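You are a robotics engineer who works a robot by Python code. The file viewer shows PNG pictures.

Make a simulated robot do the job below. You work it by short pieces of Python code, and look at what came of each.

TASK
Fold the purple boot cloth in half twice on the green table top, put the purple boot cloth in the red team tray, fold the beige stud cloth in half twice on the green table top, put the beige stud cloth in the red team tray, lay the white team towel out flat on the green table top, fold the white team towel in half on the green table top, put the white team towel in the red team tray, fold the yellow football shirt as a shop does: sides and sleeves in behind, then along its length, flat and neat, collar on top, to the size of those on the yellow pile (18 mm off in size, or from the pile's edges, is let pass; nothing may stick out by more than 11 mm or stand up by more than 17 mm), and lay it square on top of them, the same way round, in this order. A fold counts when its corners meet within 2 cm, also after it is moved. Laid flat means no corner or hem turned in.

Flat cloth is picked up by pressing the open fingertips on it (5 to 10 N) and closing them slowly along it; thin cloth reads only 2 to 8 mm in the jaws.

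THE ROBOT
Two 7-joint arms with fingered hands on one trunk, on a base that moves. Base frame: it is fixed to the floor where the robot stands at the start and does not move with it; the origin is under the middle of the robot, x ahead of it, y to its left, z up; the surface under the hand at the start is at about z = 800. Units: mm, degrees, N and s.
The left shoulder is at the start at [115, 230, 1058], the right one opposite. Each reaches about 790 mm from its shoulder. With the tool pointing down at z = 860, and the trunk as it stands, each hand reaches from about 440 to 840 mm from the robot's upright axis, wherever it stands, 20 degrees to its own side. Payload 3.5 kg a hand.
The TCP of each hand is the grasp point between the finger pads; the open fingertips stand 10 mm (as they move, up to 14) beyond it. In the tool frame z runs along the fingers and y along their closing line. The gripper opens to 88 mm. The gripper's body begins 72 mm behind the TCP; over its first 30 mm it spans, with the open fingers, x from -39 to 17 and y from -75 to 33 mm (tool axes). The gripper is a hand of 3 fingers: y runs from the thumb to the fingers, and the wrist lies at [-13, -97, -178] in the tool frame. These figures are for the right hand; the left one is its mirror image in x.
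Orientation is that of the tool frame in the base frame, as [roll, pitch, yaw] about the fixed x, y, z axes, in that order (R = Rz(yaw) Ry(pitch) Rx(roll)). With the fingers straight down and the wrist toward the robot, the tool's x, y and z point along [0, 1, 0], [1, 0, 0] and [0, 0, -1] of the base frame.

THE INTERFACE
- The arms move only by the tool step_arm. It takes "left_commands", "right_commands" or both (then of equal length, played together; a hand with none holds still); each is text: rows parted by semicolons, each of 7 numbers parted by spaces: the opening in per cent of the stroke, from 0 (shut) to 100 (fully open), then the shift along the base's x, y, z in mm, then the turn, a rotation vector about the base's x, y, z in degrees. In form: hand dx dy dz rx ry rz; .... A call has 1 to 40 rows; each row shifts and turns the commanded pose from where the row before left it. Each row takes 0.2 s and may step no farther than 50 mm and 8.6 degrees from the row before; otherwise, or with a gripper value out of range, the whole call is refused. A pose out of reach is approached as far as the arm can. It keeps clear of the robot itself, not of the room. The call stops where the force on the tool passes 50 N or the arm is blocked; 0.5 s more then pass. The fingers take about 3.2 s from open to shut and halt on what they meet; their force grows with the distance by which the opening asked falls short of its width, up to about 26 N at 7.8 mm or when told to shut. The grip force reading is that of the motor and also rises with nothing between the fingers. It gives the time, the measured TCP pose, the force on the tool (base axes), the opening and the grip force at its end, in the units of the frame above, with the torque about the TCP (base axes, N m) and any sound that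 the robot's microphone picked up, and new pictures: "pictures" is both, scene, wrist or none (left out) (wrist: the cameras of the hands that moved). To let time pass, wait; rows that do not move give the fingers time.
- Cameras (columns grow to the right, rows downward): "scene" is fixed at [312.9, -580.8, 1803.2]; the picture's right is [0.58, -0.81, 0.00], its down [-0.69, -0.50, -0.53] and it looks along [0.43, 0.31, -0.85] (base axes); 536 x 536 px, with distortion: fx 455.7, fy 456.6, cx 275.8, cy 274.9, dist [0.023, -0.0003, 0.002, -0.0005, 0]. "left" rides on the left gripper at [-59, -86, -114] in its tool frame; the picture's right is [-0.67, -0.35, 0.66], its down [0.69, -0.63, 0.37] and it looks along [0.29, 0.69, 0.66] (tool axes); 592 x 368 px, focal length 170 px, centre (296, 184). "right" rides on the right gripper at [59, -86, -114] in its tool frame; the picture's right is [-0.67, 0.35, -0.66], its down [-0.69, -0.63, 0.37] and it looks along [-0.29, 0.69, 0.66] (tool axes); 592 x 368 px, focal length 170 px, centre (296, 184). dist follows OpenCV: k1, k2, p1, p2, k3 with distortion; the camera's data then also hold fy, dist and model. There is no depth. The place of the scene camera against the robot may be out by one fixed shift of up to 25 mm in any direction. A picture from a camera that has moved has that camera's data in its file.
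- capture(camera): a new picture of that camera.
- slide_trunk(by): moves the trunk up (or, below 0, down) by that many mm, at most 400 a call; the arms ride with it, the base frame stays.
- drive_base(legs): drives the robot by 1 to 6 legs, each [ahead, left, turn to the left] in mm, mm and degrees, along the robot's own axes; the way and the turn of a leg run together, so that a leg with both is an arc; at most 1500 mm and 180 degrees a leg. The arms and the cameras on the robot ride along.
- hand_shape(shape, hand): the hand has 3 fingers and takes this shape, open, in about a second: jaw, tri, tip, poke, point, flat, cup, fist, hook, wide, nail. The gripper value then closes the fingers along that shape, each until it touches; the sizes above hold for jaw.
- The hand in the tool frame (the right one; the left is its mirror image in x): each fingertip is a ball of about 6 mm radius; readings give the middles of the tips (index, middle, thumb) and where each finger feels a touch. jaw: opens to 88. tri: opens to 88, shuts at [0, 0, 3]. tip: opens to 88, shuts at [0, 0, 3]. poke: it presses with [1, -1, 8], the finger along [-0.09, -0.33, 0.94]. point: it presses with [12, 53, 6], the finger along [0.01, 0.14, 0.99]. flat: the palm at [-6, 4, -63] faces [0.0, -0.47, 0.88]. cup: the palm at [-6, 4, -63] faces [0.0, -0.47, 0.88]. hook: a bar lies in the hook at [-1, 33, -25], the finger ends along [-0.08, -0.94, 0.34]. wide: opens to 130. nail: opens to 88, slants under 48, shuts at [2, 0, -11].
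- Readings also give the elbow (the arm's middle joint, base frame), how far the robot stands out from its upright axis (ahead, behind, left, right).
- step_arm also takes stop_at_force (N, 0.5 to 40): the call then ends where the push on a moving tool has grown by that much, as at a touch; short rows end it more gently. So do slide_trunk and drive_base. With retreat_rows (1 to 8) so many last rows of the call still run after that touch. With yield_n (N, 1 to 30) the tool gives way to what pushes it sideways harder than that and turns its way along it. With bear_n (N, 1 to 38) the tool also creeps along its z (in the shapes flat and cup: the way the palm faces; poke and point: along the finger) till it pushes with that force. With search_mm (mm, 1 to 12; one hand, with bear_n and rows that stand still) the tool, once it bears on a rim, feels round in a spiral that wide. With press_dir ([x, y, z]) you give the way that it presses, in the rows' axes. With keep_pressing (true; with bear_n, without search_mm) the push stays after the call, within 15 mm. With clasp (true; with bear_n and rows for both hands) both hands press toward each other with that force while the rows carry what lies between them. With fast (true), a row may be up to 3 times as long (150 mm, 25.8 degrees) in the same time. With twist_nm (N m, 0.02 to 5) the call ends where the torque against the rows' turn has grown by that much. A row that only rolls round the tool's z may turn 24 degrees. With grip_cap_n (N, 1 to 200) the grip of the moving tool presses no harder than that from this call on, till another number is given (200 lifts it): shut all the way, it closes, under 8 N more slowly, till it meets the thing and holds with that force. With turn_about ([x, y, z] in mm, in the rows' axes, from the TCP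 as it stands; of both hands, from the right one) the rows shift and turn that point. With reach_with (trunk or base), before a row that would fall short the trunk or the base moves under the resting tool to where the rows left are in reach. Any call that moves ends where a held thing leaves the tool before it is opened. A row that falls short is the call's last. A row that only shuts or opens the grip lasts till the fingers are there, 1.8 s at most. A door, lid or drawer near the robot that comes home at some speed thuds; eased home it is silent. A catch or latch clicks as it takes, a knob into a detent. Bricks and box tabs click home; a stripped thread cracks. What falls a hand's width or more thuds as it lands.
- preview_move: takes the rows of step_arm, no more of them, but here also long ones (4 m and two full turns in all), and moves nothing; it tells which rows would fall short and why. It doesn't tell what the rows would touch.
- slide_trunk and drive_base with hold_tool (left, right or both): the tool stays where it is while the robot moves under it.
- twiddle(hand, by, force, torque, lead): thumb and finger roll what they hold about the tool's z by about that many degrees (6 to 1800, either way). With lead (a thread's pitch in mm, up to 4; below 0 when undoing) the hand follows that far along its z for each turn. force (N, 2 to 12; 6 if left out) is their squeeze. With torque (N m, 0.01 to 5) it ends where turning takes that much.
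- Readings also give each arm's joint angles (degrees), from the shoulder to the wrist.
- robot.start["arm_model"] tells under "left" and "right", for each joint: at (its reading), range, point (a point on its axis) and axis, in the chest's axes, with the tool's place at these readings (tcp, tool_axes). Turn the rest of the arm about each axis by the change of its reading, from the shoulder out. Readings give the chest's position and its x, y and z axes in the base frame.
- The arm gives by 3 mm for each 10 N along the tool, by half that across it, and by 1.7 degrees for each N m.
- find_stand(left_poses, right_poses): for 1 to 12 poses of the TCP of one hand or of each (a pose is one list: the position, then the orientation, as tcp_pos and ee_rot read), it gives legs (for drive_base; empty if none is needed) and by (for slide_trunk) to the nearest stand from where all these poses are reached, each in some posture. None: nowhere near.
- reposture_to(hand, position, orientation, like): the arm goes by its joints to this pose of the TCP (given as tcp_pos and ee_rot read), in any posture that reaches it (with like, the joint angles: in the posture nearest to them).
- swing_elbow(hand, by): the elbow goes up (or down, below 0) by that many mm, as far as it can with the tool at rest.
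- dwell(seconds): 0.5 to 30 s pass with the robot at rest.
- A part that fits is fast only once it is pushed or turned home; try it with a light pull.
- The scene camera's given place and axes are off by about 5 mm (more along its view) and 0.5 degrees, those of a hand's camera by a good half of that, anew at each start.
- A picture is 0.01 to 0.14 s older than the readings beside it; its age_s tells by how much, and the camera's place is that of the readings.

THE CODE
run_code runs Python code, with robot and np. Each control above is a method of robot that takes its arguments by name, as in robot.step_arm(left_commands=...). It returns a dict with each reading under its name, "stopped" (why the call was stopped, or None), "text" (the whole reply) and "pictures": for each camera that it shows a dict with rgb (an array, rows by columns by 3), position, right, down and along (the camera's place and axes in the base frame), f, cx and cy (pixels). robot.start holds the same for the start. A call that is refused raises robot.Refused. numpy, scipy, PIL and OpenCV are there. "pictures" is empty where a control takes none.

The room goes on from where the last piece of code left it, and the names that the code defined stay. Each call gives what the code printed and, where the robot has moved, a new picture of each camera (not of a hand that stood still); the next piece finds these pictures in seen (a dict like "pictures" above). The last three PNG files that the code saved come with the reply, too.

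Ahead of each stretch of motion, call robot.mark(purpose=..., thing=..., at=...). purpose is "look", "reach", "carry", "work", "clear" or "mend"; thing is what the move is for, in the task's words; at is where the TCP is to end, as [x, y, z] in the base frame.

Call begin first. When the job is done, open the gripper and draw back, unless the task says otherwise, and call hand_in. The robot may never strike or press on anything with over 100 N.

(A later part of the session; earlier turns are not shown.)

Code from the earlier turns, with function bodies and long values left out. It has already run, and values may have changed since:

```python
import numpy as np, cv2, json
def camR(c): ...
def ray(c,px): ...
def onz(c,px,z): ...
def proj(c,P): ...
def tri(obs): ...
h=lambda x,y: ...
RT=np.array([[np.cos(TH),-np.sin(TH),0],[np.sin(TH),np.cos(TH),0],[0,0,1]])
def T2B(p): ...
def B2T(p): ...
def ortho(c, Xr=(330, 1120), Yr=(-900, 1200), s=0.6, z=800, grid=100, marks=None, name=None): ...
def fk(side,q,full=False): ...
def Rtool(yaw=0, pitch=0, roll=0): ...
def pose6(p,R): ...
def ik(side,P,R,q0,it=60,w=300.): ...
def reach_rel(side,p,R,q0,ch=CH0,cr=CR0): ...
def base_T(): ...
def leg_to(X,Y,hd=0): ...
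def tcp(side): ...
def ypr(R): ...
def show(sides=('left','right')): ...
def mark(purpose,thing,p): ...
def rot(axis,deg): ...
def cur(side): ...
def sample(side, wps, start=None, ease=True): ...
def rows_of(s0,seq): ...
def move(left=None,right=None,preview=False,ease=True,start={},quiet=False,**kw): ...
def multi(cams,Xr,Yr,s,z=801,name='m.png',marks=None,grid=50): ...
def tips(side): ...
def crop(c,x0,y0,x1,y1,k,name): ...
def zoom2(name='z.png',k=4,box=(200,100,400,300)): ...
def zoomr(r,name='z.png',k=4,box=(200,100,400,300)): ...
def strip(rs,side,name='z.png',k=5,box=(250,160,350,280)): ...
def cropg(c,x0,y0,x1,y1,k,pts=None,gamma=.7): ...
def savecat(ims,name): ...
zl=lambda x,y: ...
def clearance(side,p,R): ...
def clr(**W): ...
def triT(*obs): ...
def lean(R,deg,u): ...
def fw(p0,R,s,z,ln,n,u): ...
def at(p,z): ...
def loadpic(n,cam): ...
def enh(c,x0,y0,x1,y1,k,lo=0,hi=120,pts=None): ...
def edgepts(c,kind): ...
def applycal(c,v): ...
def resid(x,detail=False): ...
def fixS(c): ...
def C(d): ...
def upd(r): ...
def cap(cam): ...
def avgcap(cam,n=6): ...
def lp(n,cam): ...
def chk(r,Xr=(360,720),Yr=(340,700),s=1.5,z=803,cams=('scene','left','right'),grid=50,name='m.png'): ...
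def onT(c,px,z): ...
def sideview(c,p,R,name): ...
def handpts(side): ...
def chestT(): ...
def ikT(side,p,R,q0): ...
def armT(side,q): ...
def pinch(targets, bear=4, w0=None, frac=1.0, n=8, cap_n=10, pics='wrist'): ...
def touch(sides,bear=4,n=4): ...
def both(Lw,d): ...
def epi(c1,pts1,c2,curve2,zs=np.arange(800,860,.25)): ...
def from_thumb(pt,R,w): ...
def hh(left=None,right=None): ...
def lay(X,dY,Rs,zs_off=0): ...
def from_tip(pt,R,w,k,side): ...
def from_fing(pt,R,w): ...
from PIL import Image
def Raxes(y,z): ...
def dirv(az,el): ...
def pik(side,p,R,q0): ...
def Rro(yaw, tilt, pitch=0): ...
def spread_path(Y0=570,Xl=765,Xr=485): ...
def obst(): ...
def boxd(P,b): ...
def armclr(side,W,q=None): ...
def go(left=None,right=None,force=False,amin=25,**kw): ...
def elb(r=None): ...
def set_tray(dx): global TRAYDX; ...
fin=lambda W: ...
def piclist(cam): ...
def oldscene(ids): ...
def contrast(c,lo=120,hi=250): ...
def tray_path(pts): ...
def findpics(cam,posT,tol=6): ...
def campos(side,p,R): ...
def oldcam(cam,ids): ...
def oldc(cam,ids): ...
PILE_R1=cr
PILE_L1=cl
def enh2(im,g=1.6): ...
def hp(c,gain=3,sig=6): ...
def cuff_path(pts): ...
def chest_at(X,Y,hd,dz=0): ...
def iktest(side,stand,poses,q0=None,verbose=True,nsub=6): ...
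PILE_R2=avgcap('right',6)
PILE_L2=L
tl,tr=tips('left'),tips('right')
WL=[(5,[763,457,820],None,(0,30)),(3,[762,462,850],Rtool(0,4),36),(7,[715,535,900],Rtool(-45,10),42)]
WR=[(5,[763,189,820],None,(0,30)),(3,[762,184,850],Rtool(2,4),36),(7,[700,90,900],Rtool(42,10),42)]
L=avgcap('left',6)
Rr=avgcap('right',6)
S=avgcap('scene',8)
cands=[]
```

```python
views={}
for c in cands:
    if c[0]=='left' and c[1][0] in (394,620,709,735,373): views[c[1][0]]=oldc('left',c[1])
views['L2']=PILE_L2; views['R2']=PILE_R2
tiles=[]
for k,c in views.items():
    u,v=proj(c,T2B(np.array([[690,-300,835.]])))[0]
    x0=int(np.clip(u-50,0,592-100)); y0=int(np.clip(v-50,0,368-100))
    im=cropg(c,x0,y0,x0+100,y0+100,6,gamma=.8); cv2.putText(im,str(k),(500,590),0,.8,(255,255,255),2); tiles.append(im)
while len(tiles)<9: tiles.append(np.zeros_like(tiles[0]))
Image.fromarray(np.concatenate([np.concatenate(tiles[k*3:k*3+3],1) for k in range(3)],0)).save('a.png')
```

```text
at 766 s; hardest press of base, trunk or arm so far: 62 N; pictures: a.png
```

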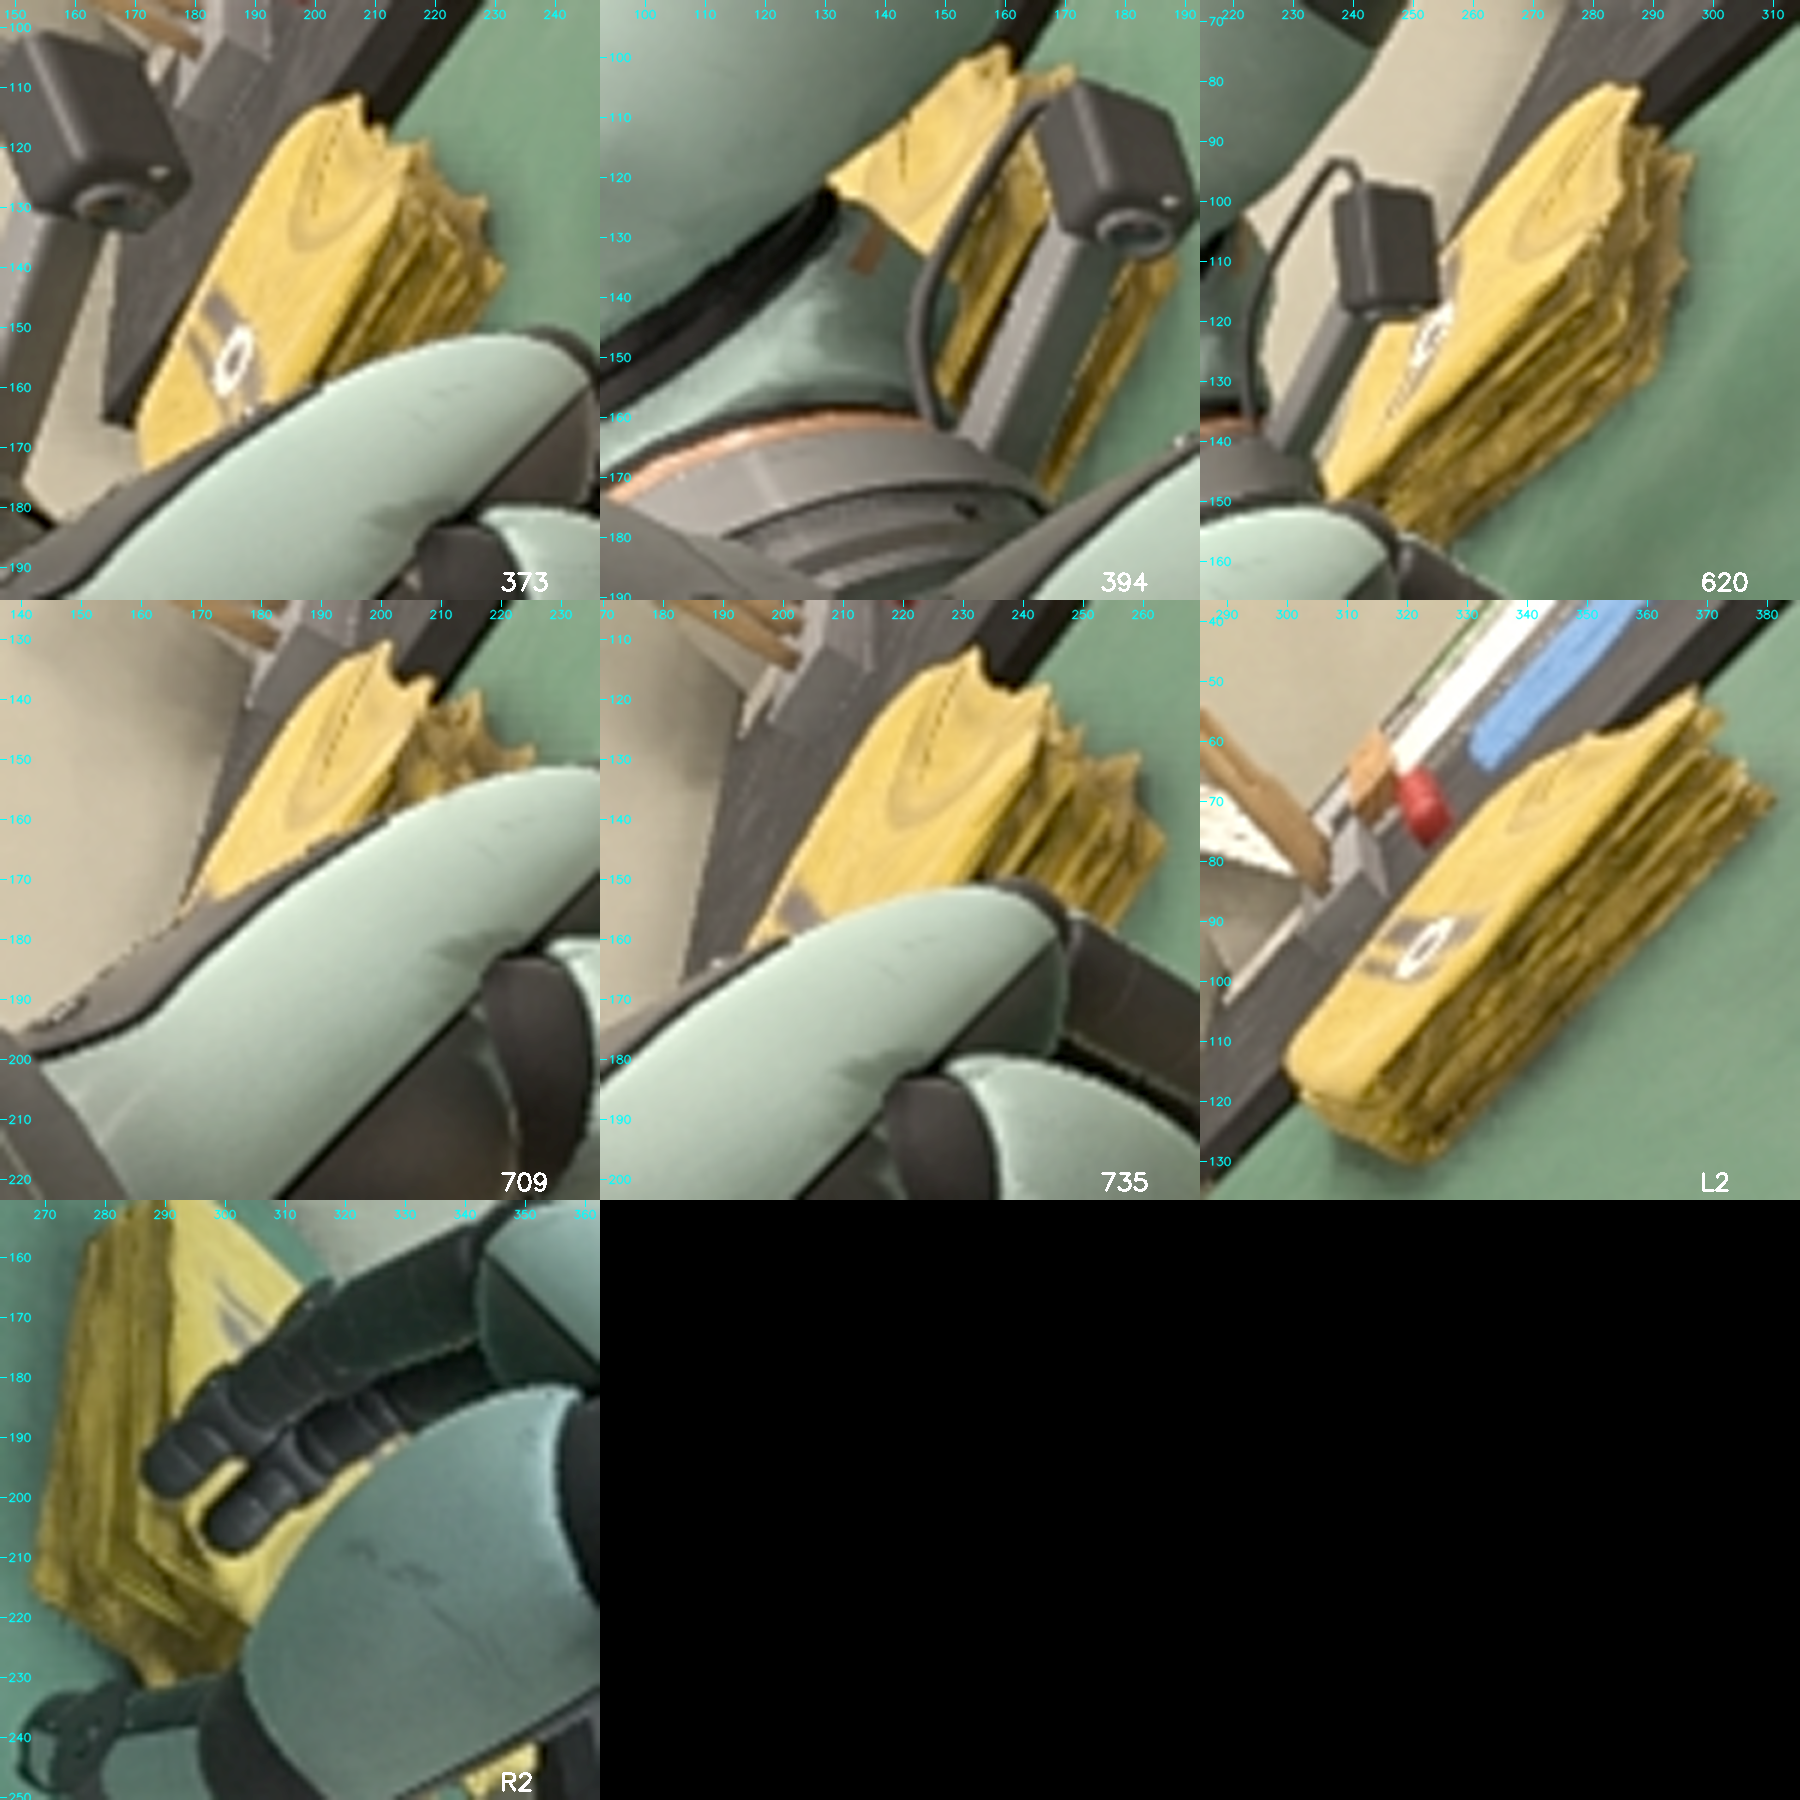

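```python
V=views
ax=np.array([np.cos(np.radians(17)),np.sin(np.radians(17))]); lat=np.array([-ax[1],ax[0]]); O=np.array([788,-174.])
def pf(P): d=np.array(P[:2])-O; return round(float(d@ax),1),round(float(d@lat),1)
for n,obs in {'right tip':[(373,(207.3,111.5)),(620,(287.5,81.3)),(709,(200.8,130.5)),(735,(232,111.3)),('L2',(350,58.3))],
  'left tip':[(373,(217,119.5)),(709,(208,136.5)),(735,(244,118)),('L2',(368,51))],
  'bottom near-left':[(735,(263.3,143)),('L2',(381,70)),('R2',(268,216)),(373,(231.5,140))],
  'ball':[(373,(186,155.5)),('L2',(322.5,94.5)),(620,(252,123))]}.items():
    o=[(V[k],p) for k,p in obs]
    if n=='ball': o.append((PILE_R1,(258,251)))
    P,res=triT(*o); print(n,P,pf(P),res)
multi([V[735],V[373],V[620]],(540,900),(-470,-120),1.8,z=852,name='a.png')
```

```text
right tip [607.9, -386.5, 848.0] (-234.4, -150.6) [[-0.8, -0.0], [-0.3, -0.6], [0.1, -0.5], [-0.0, 0.5], [0.9, 0.7]]
left tip [572.8, -287.9, 846.3] (-239.1, -46.0) [[-1.3, 0.1], [0.3, -0.0], [0.4, -0.8], [0.5, 0.7]]
bottom near-left [578.5, -227.9, 802.3] (-216.1, 9.7) [[0.2, 0.4], [0.7, -0.6], [0.9, 0.4], [-0.3, 0.5]]
ball [732.6, -287.0, 854.6] (-86.0, -91.9) [[-0.5, 0.2], [0.6, 0.1], [0.4, -0.8], [0.2, -1.7]]
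at 766 s; hardest press of base, trunk or arm so far: 62 N; pictures: a.png
```

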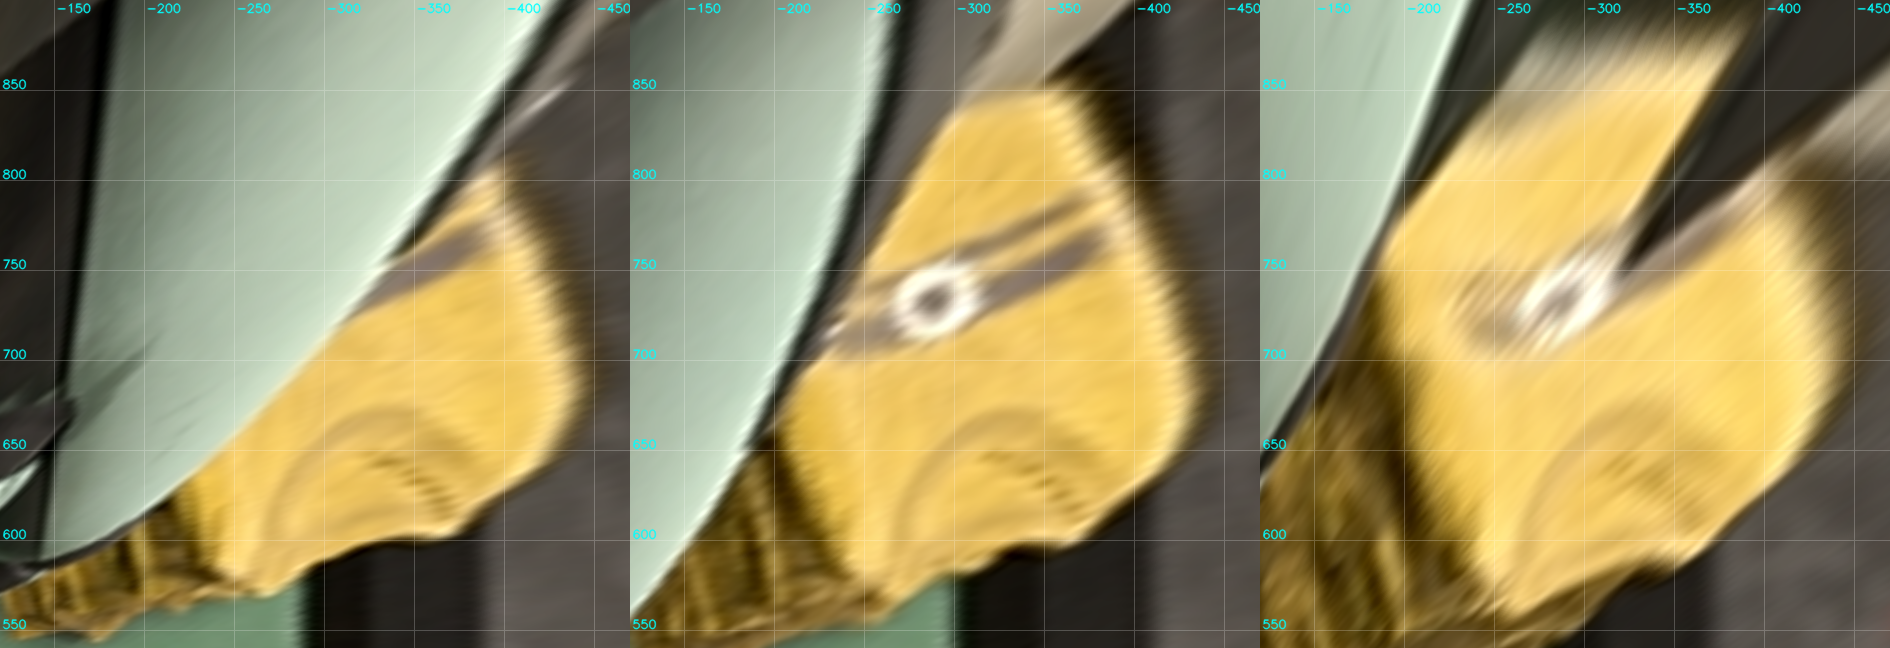

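```python
eu=np.array([np.cos(np.radians(-2.6)),np.sin(np.radians(-2.6))]); ev=np.array([-eu[1],eu[0]]); SO=np.array([815,320.])
def sh(u,v,z): return np.r_[SO+u*eu+v*ev,z]
def unsh(P): d=np.array(P[:2])-SO; return round(float(d@eu),1),round(float(d@ev),1)
print(unsh((395,510)),unsh((690,562)),unsh((768,468)),unsh((762,182)),unsh((580,496)),unsh((580,170)),unsh((395,181)))
for st in [(69.5,315,0),(70,320,-15),(85,270,0)]:
    print(st)
    iktest('left',st,[((690,538,812),Rtool(-38,3)),((695,420,945),Rtool(-80,-5)),((688,284,828),Rtool(-105,-20))])
    iktest('right',st,[((395,495,812),Rtool(88,-2)),((395,432,865),Rtool(88,10)),((393,380,822),Rtool(88,25))])
```

```text
(-428.2, 170.8) (-135.8, 236.1) (-53.7, 145.7) (-46.7, -140.3) (-242.7, 165.2) (-228.0, -160.5) (-413.3, -157.9)
(69.5, 315, 0)
  left [690 538 812] [-38.   3.  -0.] err 0.3 q [47, 39, -23, 77, 79, -72, 3] elb [343. 704. 956.] wr [614. 613. 985.] (65, 'tray')
  left [695 420 945] [-80.  -5.   0.] err 0.1 q [77, 29, -30, 55, 110, -105, -16] elb [ 436.  611. 1061.] wr [ 693.  502. 1131.] (179, 'tray')
  left [688 284 828] [-105.  -20.    0.] err 55.5 q [84, -1, -26, 23, 81, -98, -45] elb [ 424.  454. 1060.] wr [ 678.  323. 1031.] (181, 'table')
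  right [395 495 812] [88. -2.  0.] err 0.3 q [60, 6, -63, 96, 72, -82, 24] elb [375. 123. 941.] wr [404. 404. 993.] (91, 'table')
  right [395 432 865] [88. 10.  0.] err 0.6 q [53, 20, -56, 116, 75, -77, 21] elb [365.  36. 930.] wr [ 403.  305. 1023.] (81, 'table')
  right [393 380 822] [88. 25.  0.] err 0.1 q [34, 31, -51, 119, 77, -54, -11] elb [283. -41. 891.] wr [400. 217. 942.] (69, 'table')
(70, 320, -15)
  left [690 538 812] [-38.   3.  -0.] err 0.0 q [25, 55, -10, 93, 81, -68, 10] elb [356. 737. 962.] wr [614. 613. 985.] (64, 'tray')
  left [695 420 945] [-80.  -5.   0.] err 0.0 q [60, 52, -25, 80, 116, -103, -5] elb [ 468.  657. 1043.] wr [ 693.  502. 1131.] (146, 'tray')
  left [688 284 828] [-105.  -20.    0.] err 0.2 q [72, 24, -39, 50, 100, -104, -28] elb [ 487.  494. 1025.] wr [ 708.  310. 1028.] (175, 'table')
  right [395 495 812] [88. -2.  0.] err 0.7 q [65, -8, -67, 82, 77, -79, 11] elb [321. 131. 956.] wr [404. 403. 993.] (114, 'table')
  right [395 432 865] [88. 10.  0.] err 0.5 q [59, 7, -60, 103, 82, -77, 9] elb [312.  46. 938.] wr [ 403.  305. 1023.] (100, 'table')
  right [393 380 822] [88. 25.  0.] err 0.0 q [41, 17, -55, 106, 88, -62, -21] elb [235. -12. 886.] wr [400. 217. 942.] (75, 'table')
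(85, 270, 0)
  left [690 538 812] [-38.   3.  -0.] err 0.3 q [42, 43, -20, 79, 84, -73, -1] elb [337. 685. 957.] wr [614. 613. 985.] (70, 'tray')
  left [695 420 945] [-80.  -5.   0.] err 0.1 q [72, 36, -30, 64, 115, -107, -14] elb [ 438.  608. 1052.] wr [ 693.  502. 1131.] (173, 'tray')
  left [688 284 828] [-105.  -20.    0.] err 0.9 q [85, 4, -40, 22, 98, -99, -48] elb [ 448.  428. 1067.] wr [ 707.  310. 1028.] (179, 'table')
  right [395 495 812] [88. -2.  0.] err 0.4 q [63, -2, -65, 88, 70, -80, 25] elb [385. 120. 948.] wr [404. 404. 993.] (99, 'table')
  right [395 432 865] [88. 10.  0.] err 0.5 q [56, 13, -59, 111, 70, -77, 25] elb [386.  34. 931.] wr [ 403.  305. 1023.] (81, 'table')
  right [393 380 822] [88. 25.  0.] err 0.1 q [38, 25, -57, 117, 67, -53, -2] elb [315. -52. 887.] wr [400. 217. 942.] (54, 'table')
at 766 s; hardest press of base, trunk or arm so far: 62 N; pictures: none, as the robot has not moved
```

```python
mark('reach','yellow football shirt',(690,538,815))
r=robot.drive_base(legs=[leg_to(70,320,-15)],hold_tool='both'); upd(r); show(); elb(r)
RL=Rtool(-36,3); RR_=Rtool(88,-2)
pL=from_fing((709,526,810),RL,40); pR=from_thumb((396,471,810),RR_,42)
print(pL,pR)
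WL=[(8,at(pL,850),RL,40),(7,at(pL,838),RL,40)]
WR=[(7,[540,290,915],Rtool(65,6),42),(5,pR+[15,-25,55],Rtool(84,0),42),(3,at(pR,832),RR_,42)]
hh(WL,WR)
r=go(left=WL,right=WR)
L=avgcap('left',6); Rr=avgcap('right',6); S=avgcap('scene',6)
tl,tr=tips('left'),tips('right'); print(tl.round(1),tr.round(1))
savecat([cropg(L,220,110,420,310,4,pts=[at(t,806) for t in tl],gamma=.9),cropg(Rr,160,110,360,310,4,pts=[at(t,806) for t in tr],gamma=.8)],'a.png')
```

```text
t 768.3 stopped None base [ 68.4 327.1 -15.5] chest z 1131.0
  left [716.2 534.2 899.4] ypr [-45.1  10.2  -0.1] w 41.0 gf 0.0 F [0.1 1.2 1.9] q [30, 59, -3, 92, 95, -73, 1]
  right [700.4  88.9 900. ] ypr [41.5  9.8  0.1] w 40.2 gf 0.1 F [ 0.2 -0.7  0.7] q [70, 27, -33, 59, 93, -70, -11]
   elbows [[374.0, 740.0, 991.0], [330.0, -56.0, 1022.0]]
[687.61652247 541.53600582 811.81917886] [396.94512273 498.06477374 811.8560079 ]
hand-hand (123.5, 9)
left forearm clr (78, 'tray', 14) elbow [357. 746. 972.] ikerr 1.0
right forearm clr (128, 'table', 14) elbow [333. 132. 973.] ikerr 0.9
left clearance (53.7, 'table5')
right clearance (44.8, 'table5')
left 15 rows, max step [10.2  1.4]
right 15 rows, max step [54.5  4. ]
Traceback (most recent call last):
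  File "code313", line 10, in <module>
    r=go(left=WL,right=WR)
  File "code196", line 25, in go
    r=_go0(left=left,right=right,force=force,**kw); elb(r); return r
  File "code27", line 25, in go
    return move(left=left,right=right,**kw)
  File "code7", line 45, in move
    r=upd(robot.step_arm(**args,**kw))
          ~~~~~~~~~~~~~~^^^^^^^^^^^^^
Refused: row 9 steps farther than a row can; nothing moved
at 768 s; hardest press of base, trunk or arm so far: 62 N; pictures: scene
```

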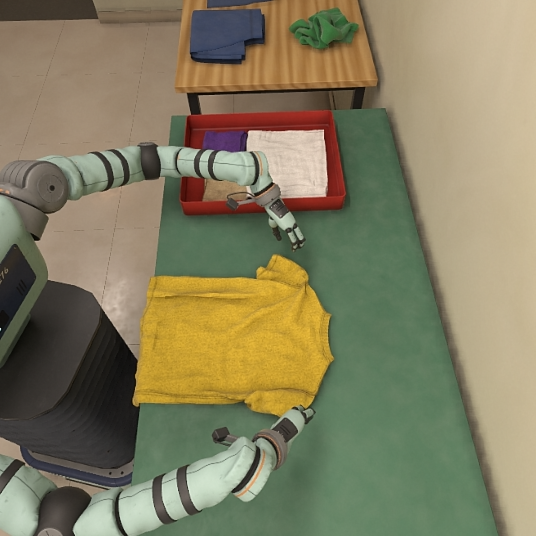

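```python
_go1=go
def go(left=None,right=None,**kw):
    k=1.0
    while True:
        Ws={s:(None if W is None else [(int(round(w[0]*k)),)+tuple(w[1:]) for w in W]) for s,W in (('left',left),('right',right))}
        ok=True
        for s,W in Ws.items():
            if W is None: continue
            s0,seq=sample(s,W,None,kw.get('ease',True)); rows,mx=rows_of(s0,seq)
            if mx[0]>48.5 or mx[1]>8.3: ok=False
        if ok: break
        k+=.05
    return _go1(left=Ws['left'],right=Ws['right'],**kw)
r=go(left=WL,right=WR)
L=avgcap('left',6); Rr=avgcap('right',6); S=avgcap('scene',6)
tl,tr=tips('left'),tips('right'); print(tl.round(1),tr.round(1))
savecat([cropg(L,220,110,420,310,4,pts=[at(t,806) for t in tl],gamma=.9),cropg(Rr,160,110,360,310,4,pts=[at(t,806) for t in tr],gamma=.8)],'a.png')
```

```text
left forearm clr (78, 'tray', 16) elbow [357. 746. 972.] ikerr 0.7
right forearm clr (128, 'table', 16) elbow [333. 132. 973.] ikerr 0.9
left clearance (53.7, 'table5')
right clearance (44.8, 'table5')
left 17 rows, max step [9.1 1.3]
right 17 rows, max step [45.4  3.3]
t 772.8 stopped None base [ 68.4 327.  -15.4] chest z 1130.9
  left [687.2 540.6 838.4] ypr [-36.1   2.9   0. ] w 40.6 gf 0.0 F [-0.9 -1.   3.6] q [24, 58, -8, 97, 82, -71, 16]
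  right [396.2 496.8 832.7] ypr [88.1 -1.9 -0.2] w 40.2 gf 0.0 F [-0.1 -0.9  1.9] q [78, -4, -74, 84, 84, -69, 16]
  >> ["left joints allow a turn about the tool's z of: [240.0, -90.0]", "right joints allow a turn about the tool's z of: [70.0, -40.0]", 'hardest press of base, trunk or arm so far: 62 N', 'stops so far: 1']
   elbows [[355.0, 746.0, 976.0], [354.0, 121.0, 1011.0]]
[[705.1 521.  836.9]
 [713.7 532.4 836.2]
 [666.  556.1 834.6]] [[392.4 524.3 829. ]
 [405.6 523.  828.9]
 [395.3 469.5 830.3]]
at 773 s; hardest press of base, trunk or arm so far: 62 N; pictures: scene, right, left, a.png
```

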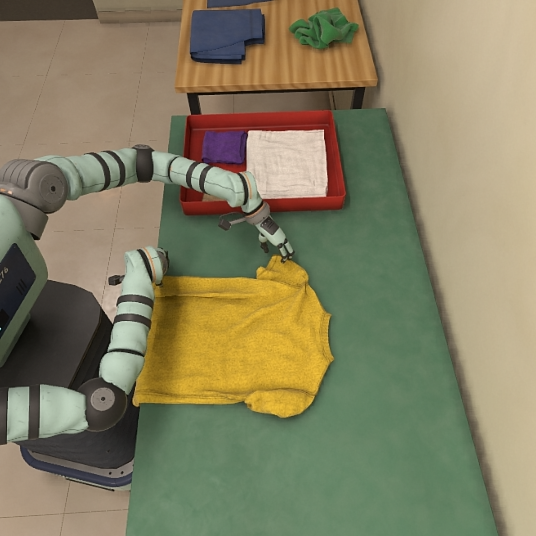

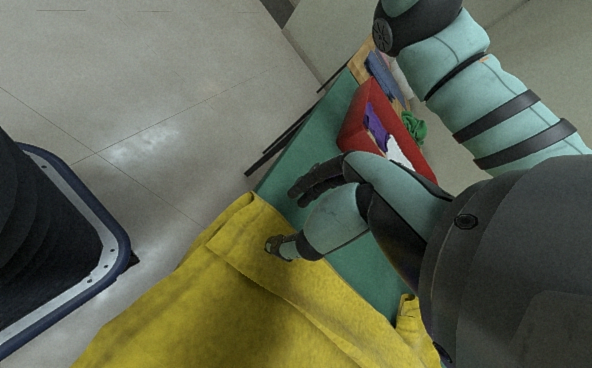

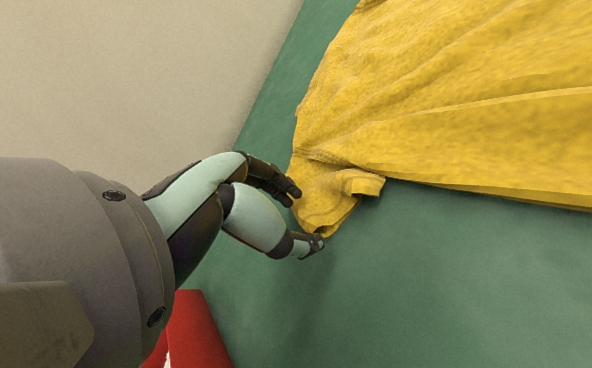

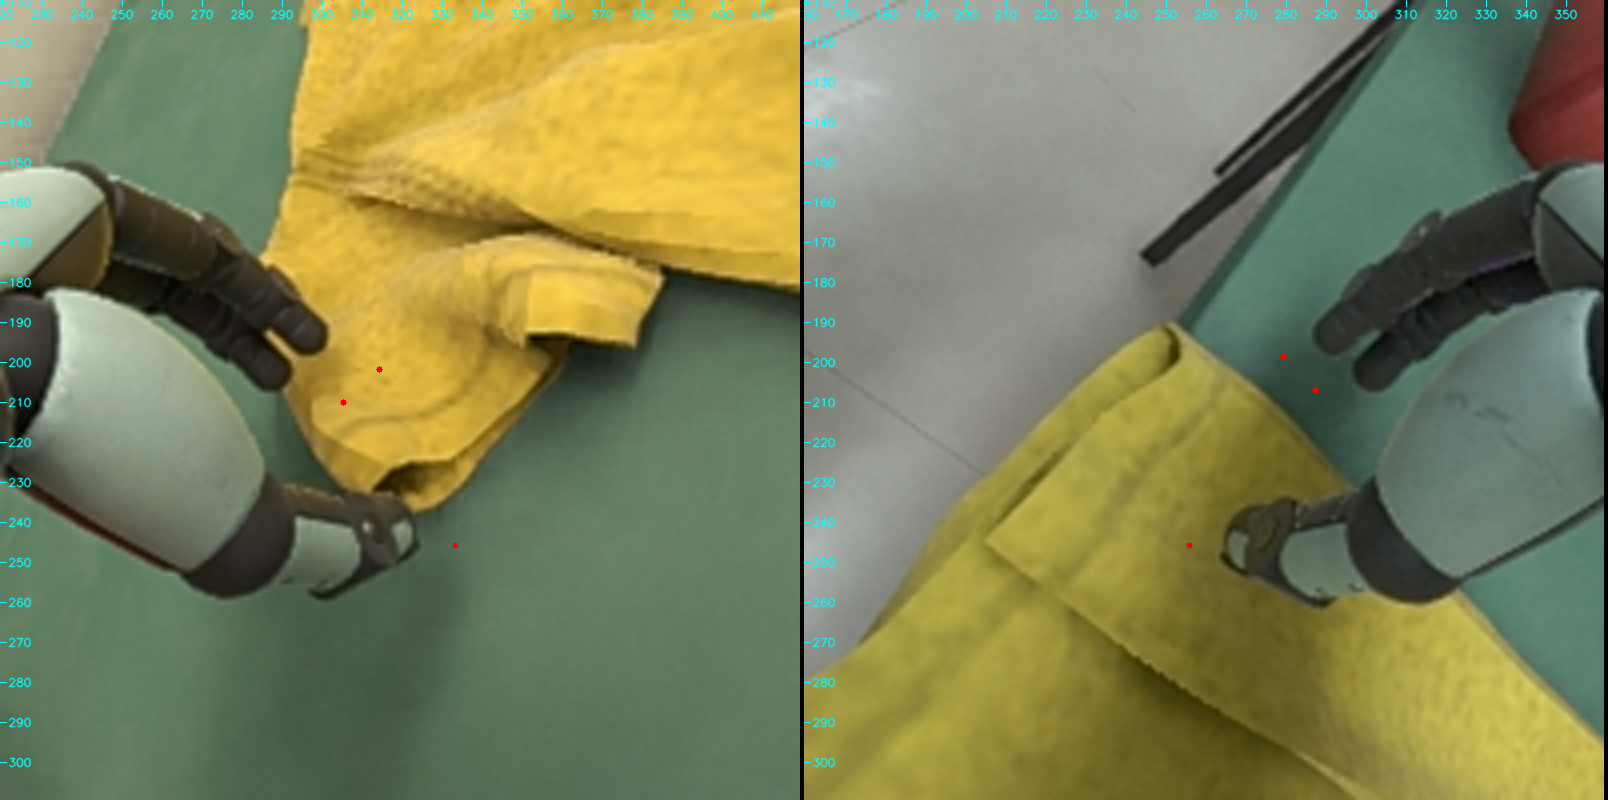

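```python
r=move(left=[(4,at(pL,812)+[1,-1,0],RL,40),(5,None,None,None)],right=[(4,at(pR,811.5),RR_,42),(5,None,None,None)],bear_n=5)
print(tips('left').round(1),tips('right').round(1))
r=pinch({'left':+1,'right':-1},bear=5,cap_n=12)
L=avgcap('left',3); Rr=avgcap('right',3)
savecat([cropg(L,220,110,420,310,4,gamma=.9),cropg(Rr,160,110,360,310,4,gamma=.8)],'a.png')
```

```text
left 9 rows, max step [9.1 0. ]
right 9 rows, max step [7.3 0.1]
t 775.1 stopped None base [ 68.4 327.  -15.4] chest z 1130.9
  left [688.5 540.  818.1] ypr [-36.1   2.9   0. ] w 40.6 gf 0.0 F [ 0.8  0.7 -0.3] q [24, 56, -9, 95, 80, -69, 14]
  right [396.8 497.9 815.2] ypr [88.1 -1.9  0. ] w 40.2 gf 0.0 F [ 0.6 -0.6  0.8] q [76, -5, -75, 82, 83, -67, 14]
  >> ["left joints allow a turn about the tool's z of: [240.0, -90.0]", "right joints allow a turn about the tool's z of: [60.0, -30.0]", 'hardest press of base, trunk or arm so far: 62 N', 'stops so far: 1']
[[706.4 520.4 816.6]
 [715.  531.8 815.9]
 [667.3 555.4 814.3]] [[392.9 525.3 811.5]
 [406.2 524.1 811.4]
 [395.9 470.5 812.8]]
left 11 rows, max step [2.3 0. ]
right 11 rows, max step [2.4 0. ]
t 777.9 stopped None base [ 68.4 327.  -15.4] chest z 1130.9
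  left [703.1 529.  813.2] ypr [-36.2   3.   -0. ] w 0.0 gf 12.3 F [-2.  -1.6  7.5] q [27, 54, -11, 91, 79, -69, 13]
  right [395.7 478.9 810.7] ypr [88.1 -1.9  0. ] w 9.4 gf 12.2 F [-0.3  0.4  2.4] q [75, -2, -76, 86, 82, -67, 14]
  >> ["left joints allow a turn about the tool's z of: [100.0, -90.0]", "right joints allow a turn about the tool's z of: [70.0, -40.0]", 'hardest press of base, trunk or arm so far: 62 N', 'stops so far: 1']
left [[-6.0, 0.6, 2.4], [8.9, 0.6, 4.4], [0.6, -10.8, 3.2]]
right [[4.8, 7.8, 1.6], [-8.4, 8.1, 0.6], [1.0, -2.5, -0.3]]
at 778 s; hardest press of base, trunk or arm so far: 62 N; pictures: scene, right, left, a.png
```

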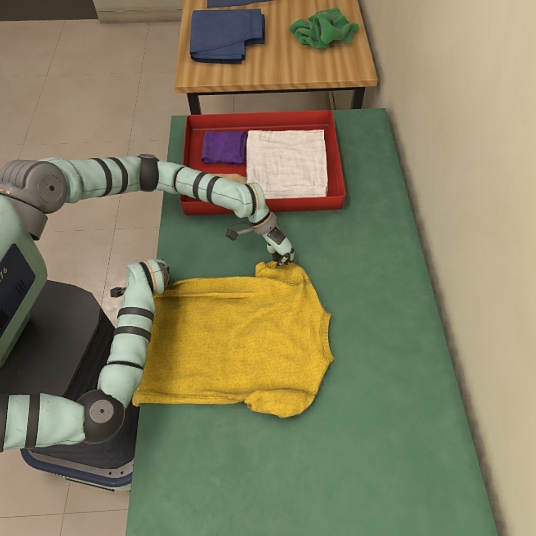

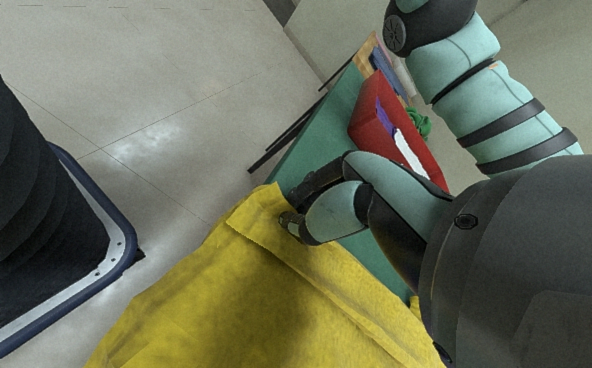

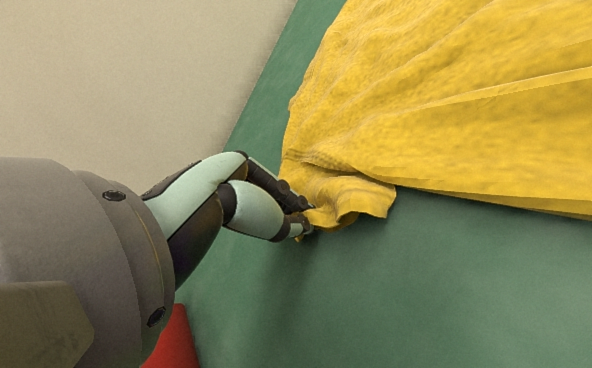

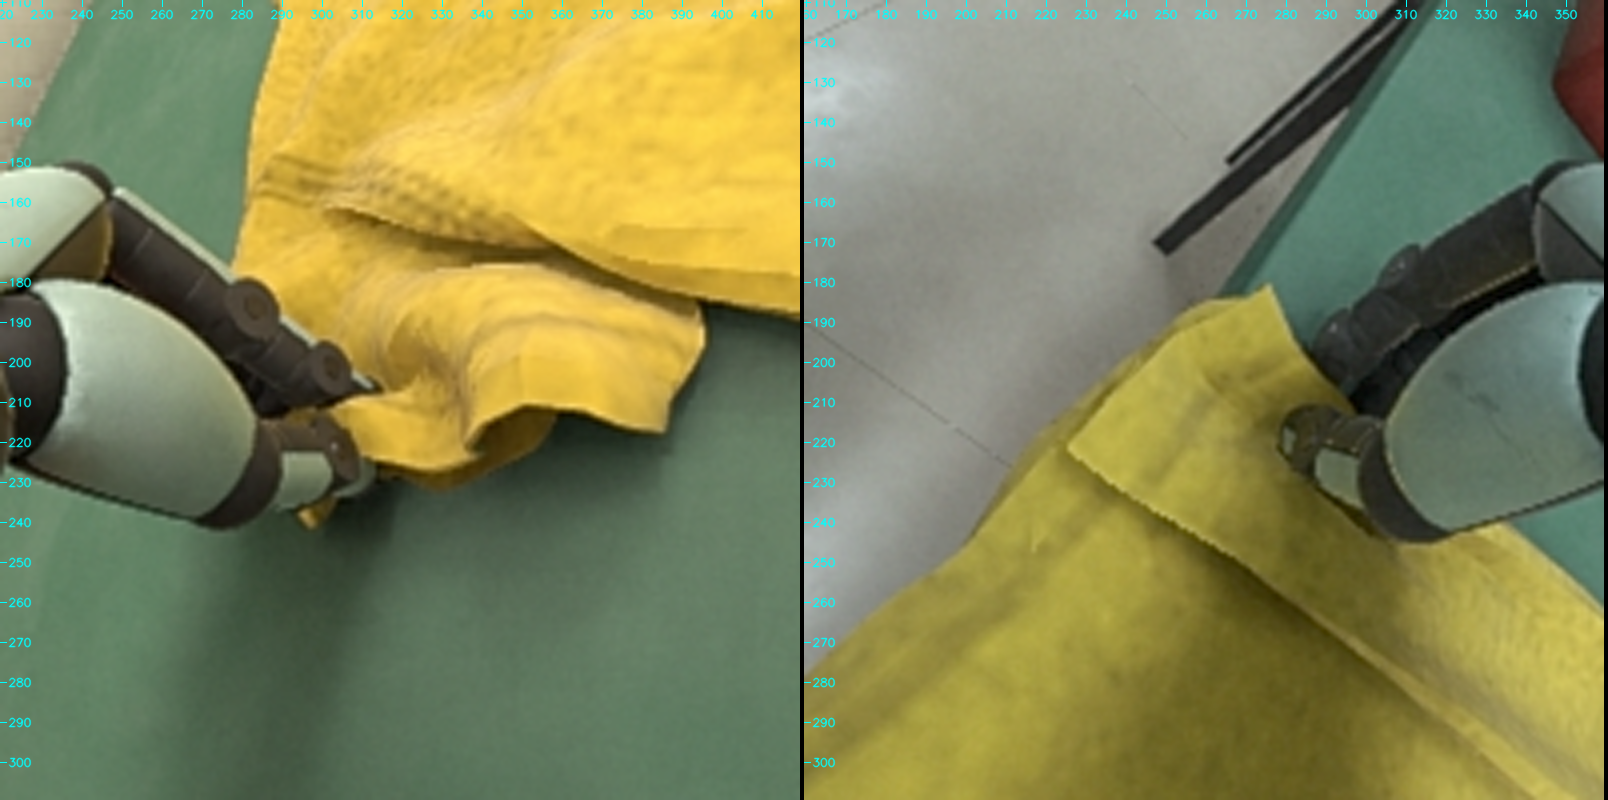

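```python
def arc(u,rad,deg,vf=94,z0=809,sg=1): a=np.radians(deg); return sh(u,sg*(vf+rad*np.cos(a)),z0+rad*np.sin(a))
print(unsh(tcp('left')[0]),unsh(tcp('right')[0]))
mark('work','yellow football shirt',arc(-125,134,180,z0=826))
uR=unsh(tcp('right')[0])[0]
WL=[(4,arc(-123,132,22),Rtool(-50,3),0),(3,arc(-125,134,50),Rtool(-62,0),0),(4,arc(-125,134,85),Rtool(-76,-4),0)]
WR=[(4,arc(uR,46,22,z0=811),Rtool(88,0),0),(3,arc(uR,47,50,z0=811),Rtool(88,3),0),(4,arc(uR,48,85,z0=811),Rtool(88,8),0)]
hh(WL,WR)
r=go(left=WL,right=WR)
L=avgcap('left',3); Rr=avgcap('right',3); S=avgcap('scene',6)
multi([S],(300,860),(40,620),1.7,z=806,name='a.png',marks=[sh(u,v,806) for u in range(-460,1,40) for v in (94,-94)])
Image.fromarray(np.concatenate([cv2.resize(L['rgb'],None,fx=1.6,fy=1.6),cv2.resize(Rr['rgb'],None,fx=1.6,fy=1.6)],0)).save('b2.png')
```

```text
(-121.3, 203.7) (-426.1, 139.7)
hand-hand (154.3, 0)
left forearm clr (66, 'tray', 0) elbow [ 460.  670. 1040.] ikerr 1.0
right forearm clr (143, 'table', 0) elbow [344.  37. 991.] ikerr 0.2
left clearance (33.4, 'table5')
right clearance (25.6, 'table5')
left 11 rows, max step [26.6  4.1]
right 11 rows, max step [9.4 1.3]
t 781.1 stopped None base [ 68.4 327.  -15.4] chest z 1130.9
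  left [695.1 432.1 940.3] ypr [-75.9  -3.6   0.1] w 0.0 gf 12.2 F [-0.9  1.   0.8] q [56, 56, -24, 83, 115, -98, -4]
  right [394.7 438.  858.1] ypr [87.6  7.5  0.4] w 6.2 gf 12.1 F [-0.4 -0.7  1.8] q [72, 11, -70, 102, 83, -64, 13]
  >> ["left joints allow a turn about the tool's z of: [70.0, -130.0]", "right joints allow a turn about the tool's z of: [90.0, -90.0]", 'hardest press of base, trunk or arm so far: 62 N', 'stops so far: 1']
   elbows [[456.0, 673.0, 1042.0], [347.0, 37.0, 994.0]]
at 783 s; hardest press of base, trunk or arm so far: 62 N; pictures: scene, right, left, a.png, b2.png
```

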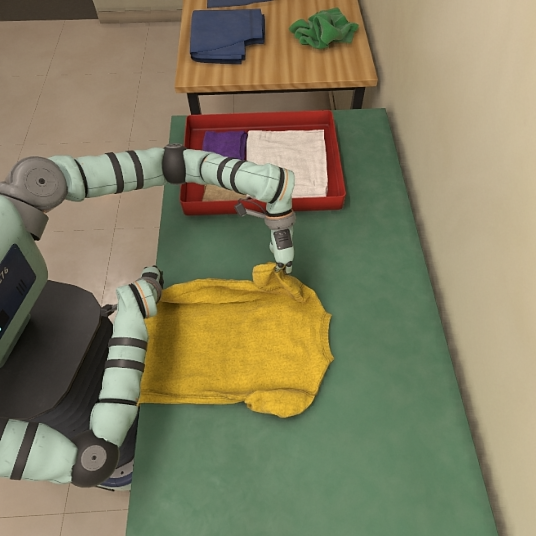

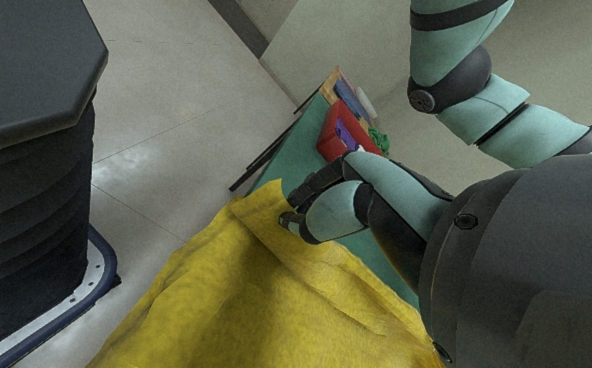

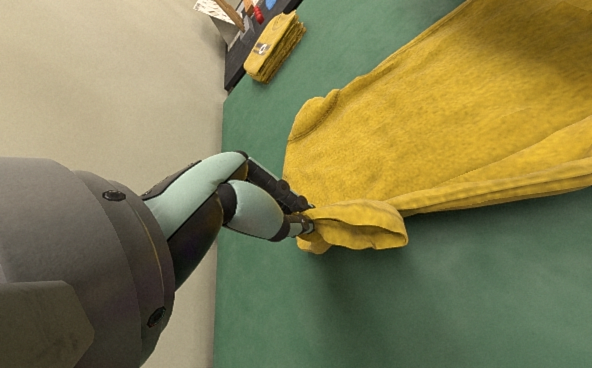

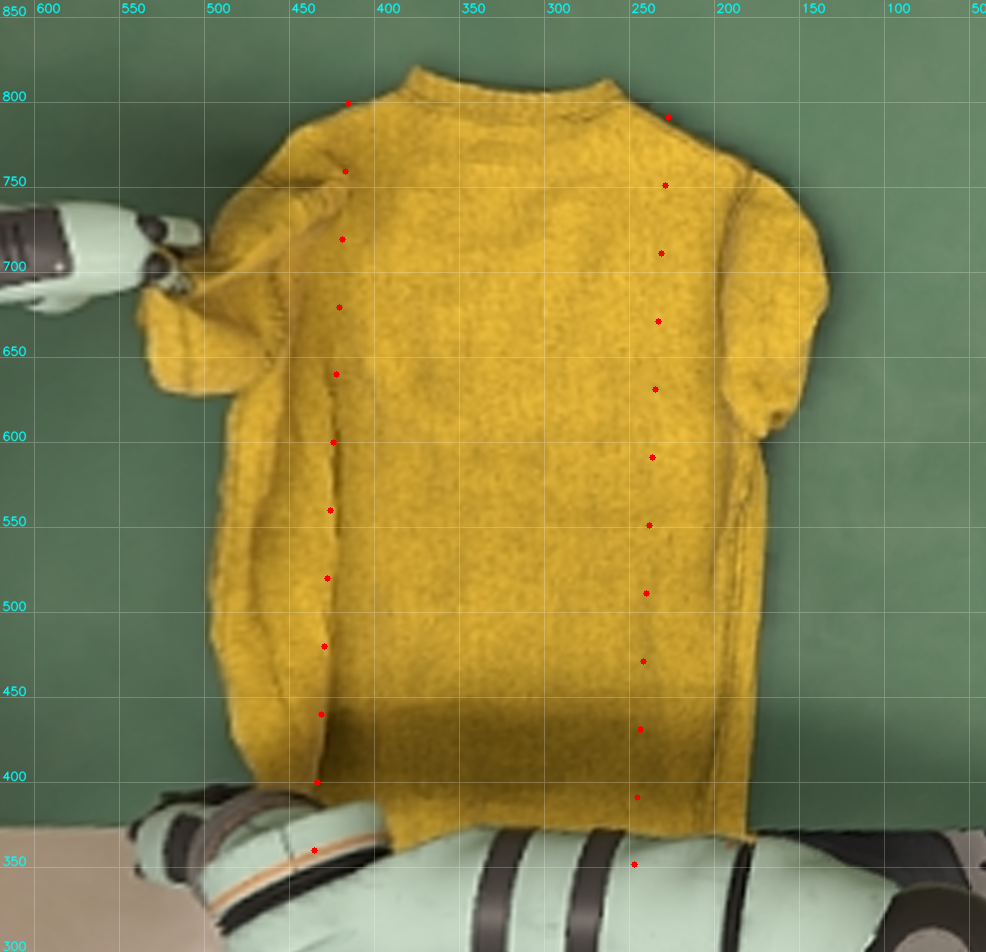

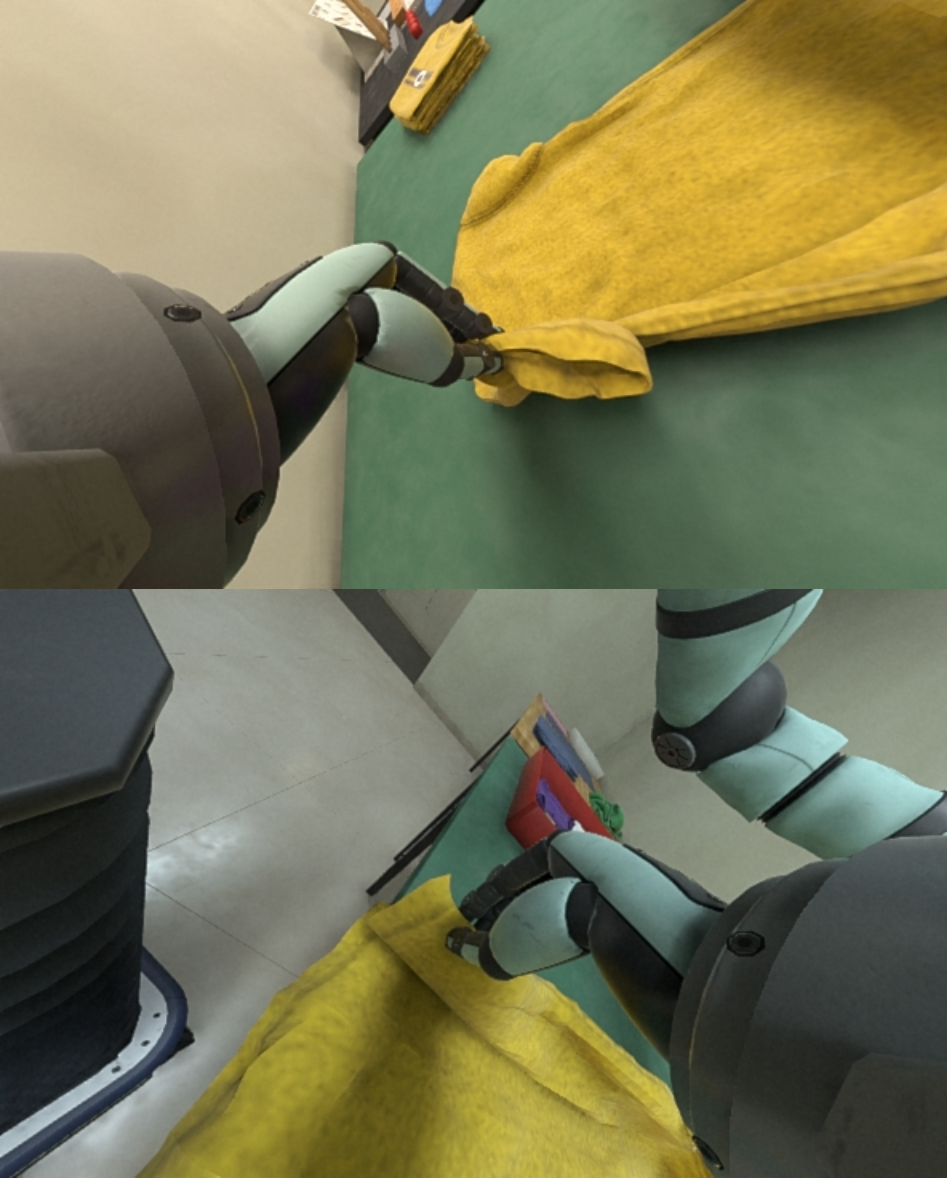

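```python
WL=[(3,arc(-121,136,115),Rtool(-88,-8),0),(3,arc(-120,136,145),Rtool(-97,-13),0)]
WR=[(3,arc(uR,50,115,z0=811),Rtool(88,12),0),(3,arc(uR,52,143,z0=811),Rtool(88,17),0)]
hh(WL,WR)
r=go(left=WL,right=WR)
L=avgcap('left',3); Rr=avgcap('right',3); S=avgcap('scene',6)
multi([S],(300,860),(40,620),1.7,z=806,name='a.png',marks=[sh(u,v,806) for u in range(-460,1,40) for v in (94,-94)])
Image.fromarray(np.concatenate([cv2.resize(L['rgb'],None,fx=1.6,fy=1.6),cv2.resize(Rr['rgb'],None,fx=1.6,fy=1.6)],0)).save('b2.png')
```

```text
hand-hand (202.7, 4)
left forearm clr (144, 'tray', 0) elbow [ 495.  543. 1038.] ikerr 0.8
right forearm clr (119, 'table', 5) elbow [306. -24. 957.] ikerr 0.6
left clearance (92.7, 'table5')
right clearance (59.3, 'table4')
left 6 rows, max step [29.9  4.3]
right 6 rows, max step [10.8  1.7]
t 784.9 stopped None base [ 68.4 327.  -15.4] chest z 1130.9
  left [694.1 307.2 887.4] ypr [-96.9 -13.5   0.2] w 0.0 gf 12.4 F [-1.5 -0.7  0.7] q [71, 34, -37, 62, 109, -105, -16]
  right [391.7 391.2 842.4] ypr [88.  17.2  0. ] w 6.2 gf 12.0 F [-0.6 -0.1  1.2] q [61, 21, -68, 109, 83, -54, -2]
  >> ["left joints allow a turn about the tool's z of: [30.0, -140.0]", "right joints allow a turn about the tool's z of: [90.0, -240.0]", 'hardest press of base, trunk or arm so far: 62 N', 'stops so far: 1']
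   elbows [[494.0, 544.0, 1041.0], [305.0, -26.0, 958.0]]
at 786 s; hardest press of base, trunk or arm so far: 62 N; pictures: scene, right, left, a.png, b2.png
```

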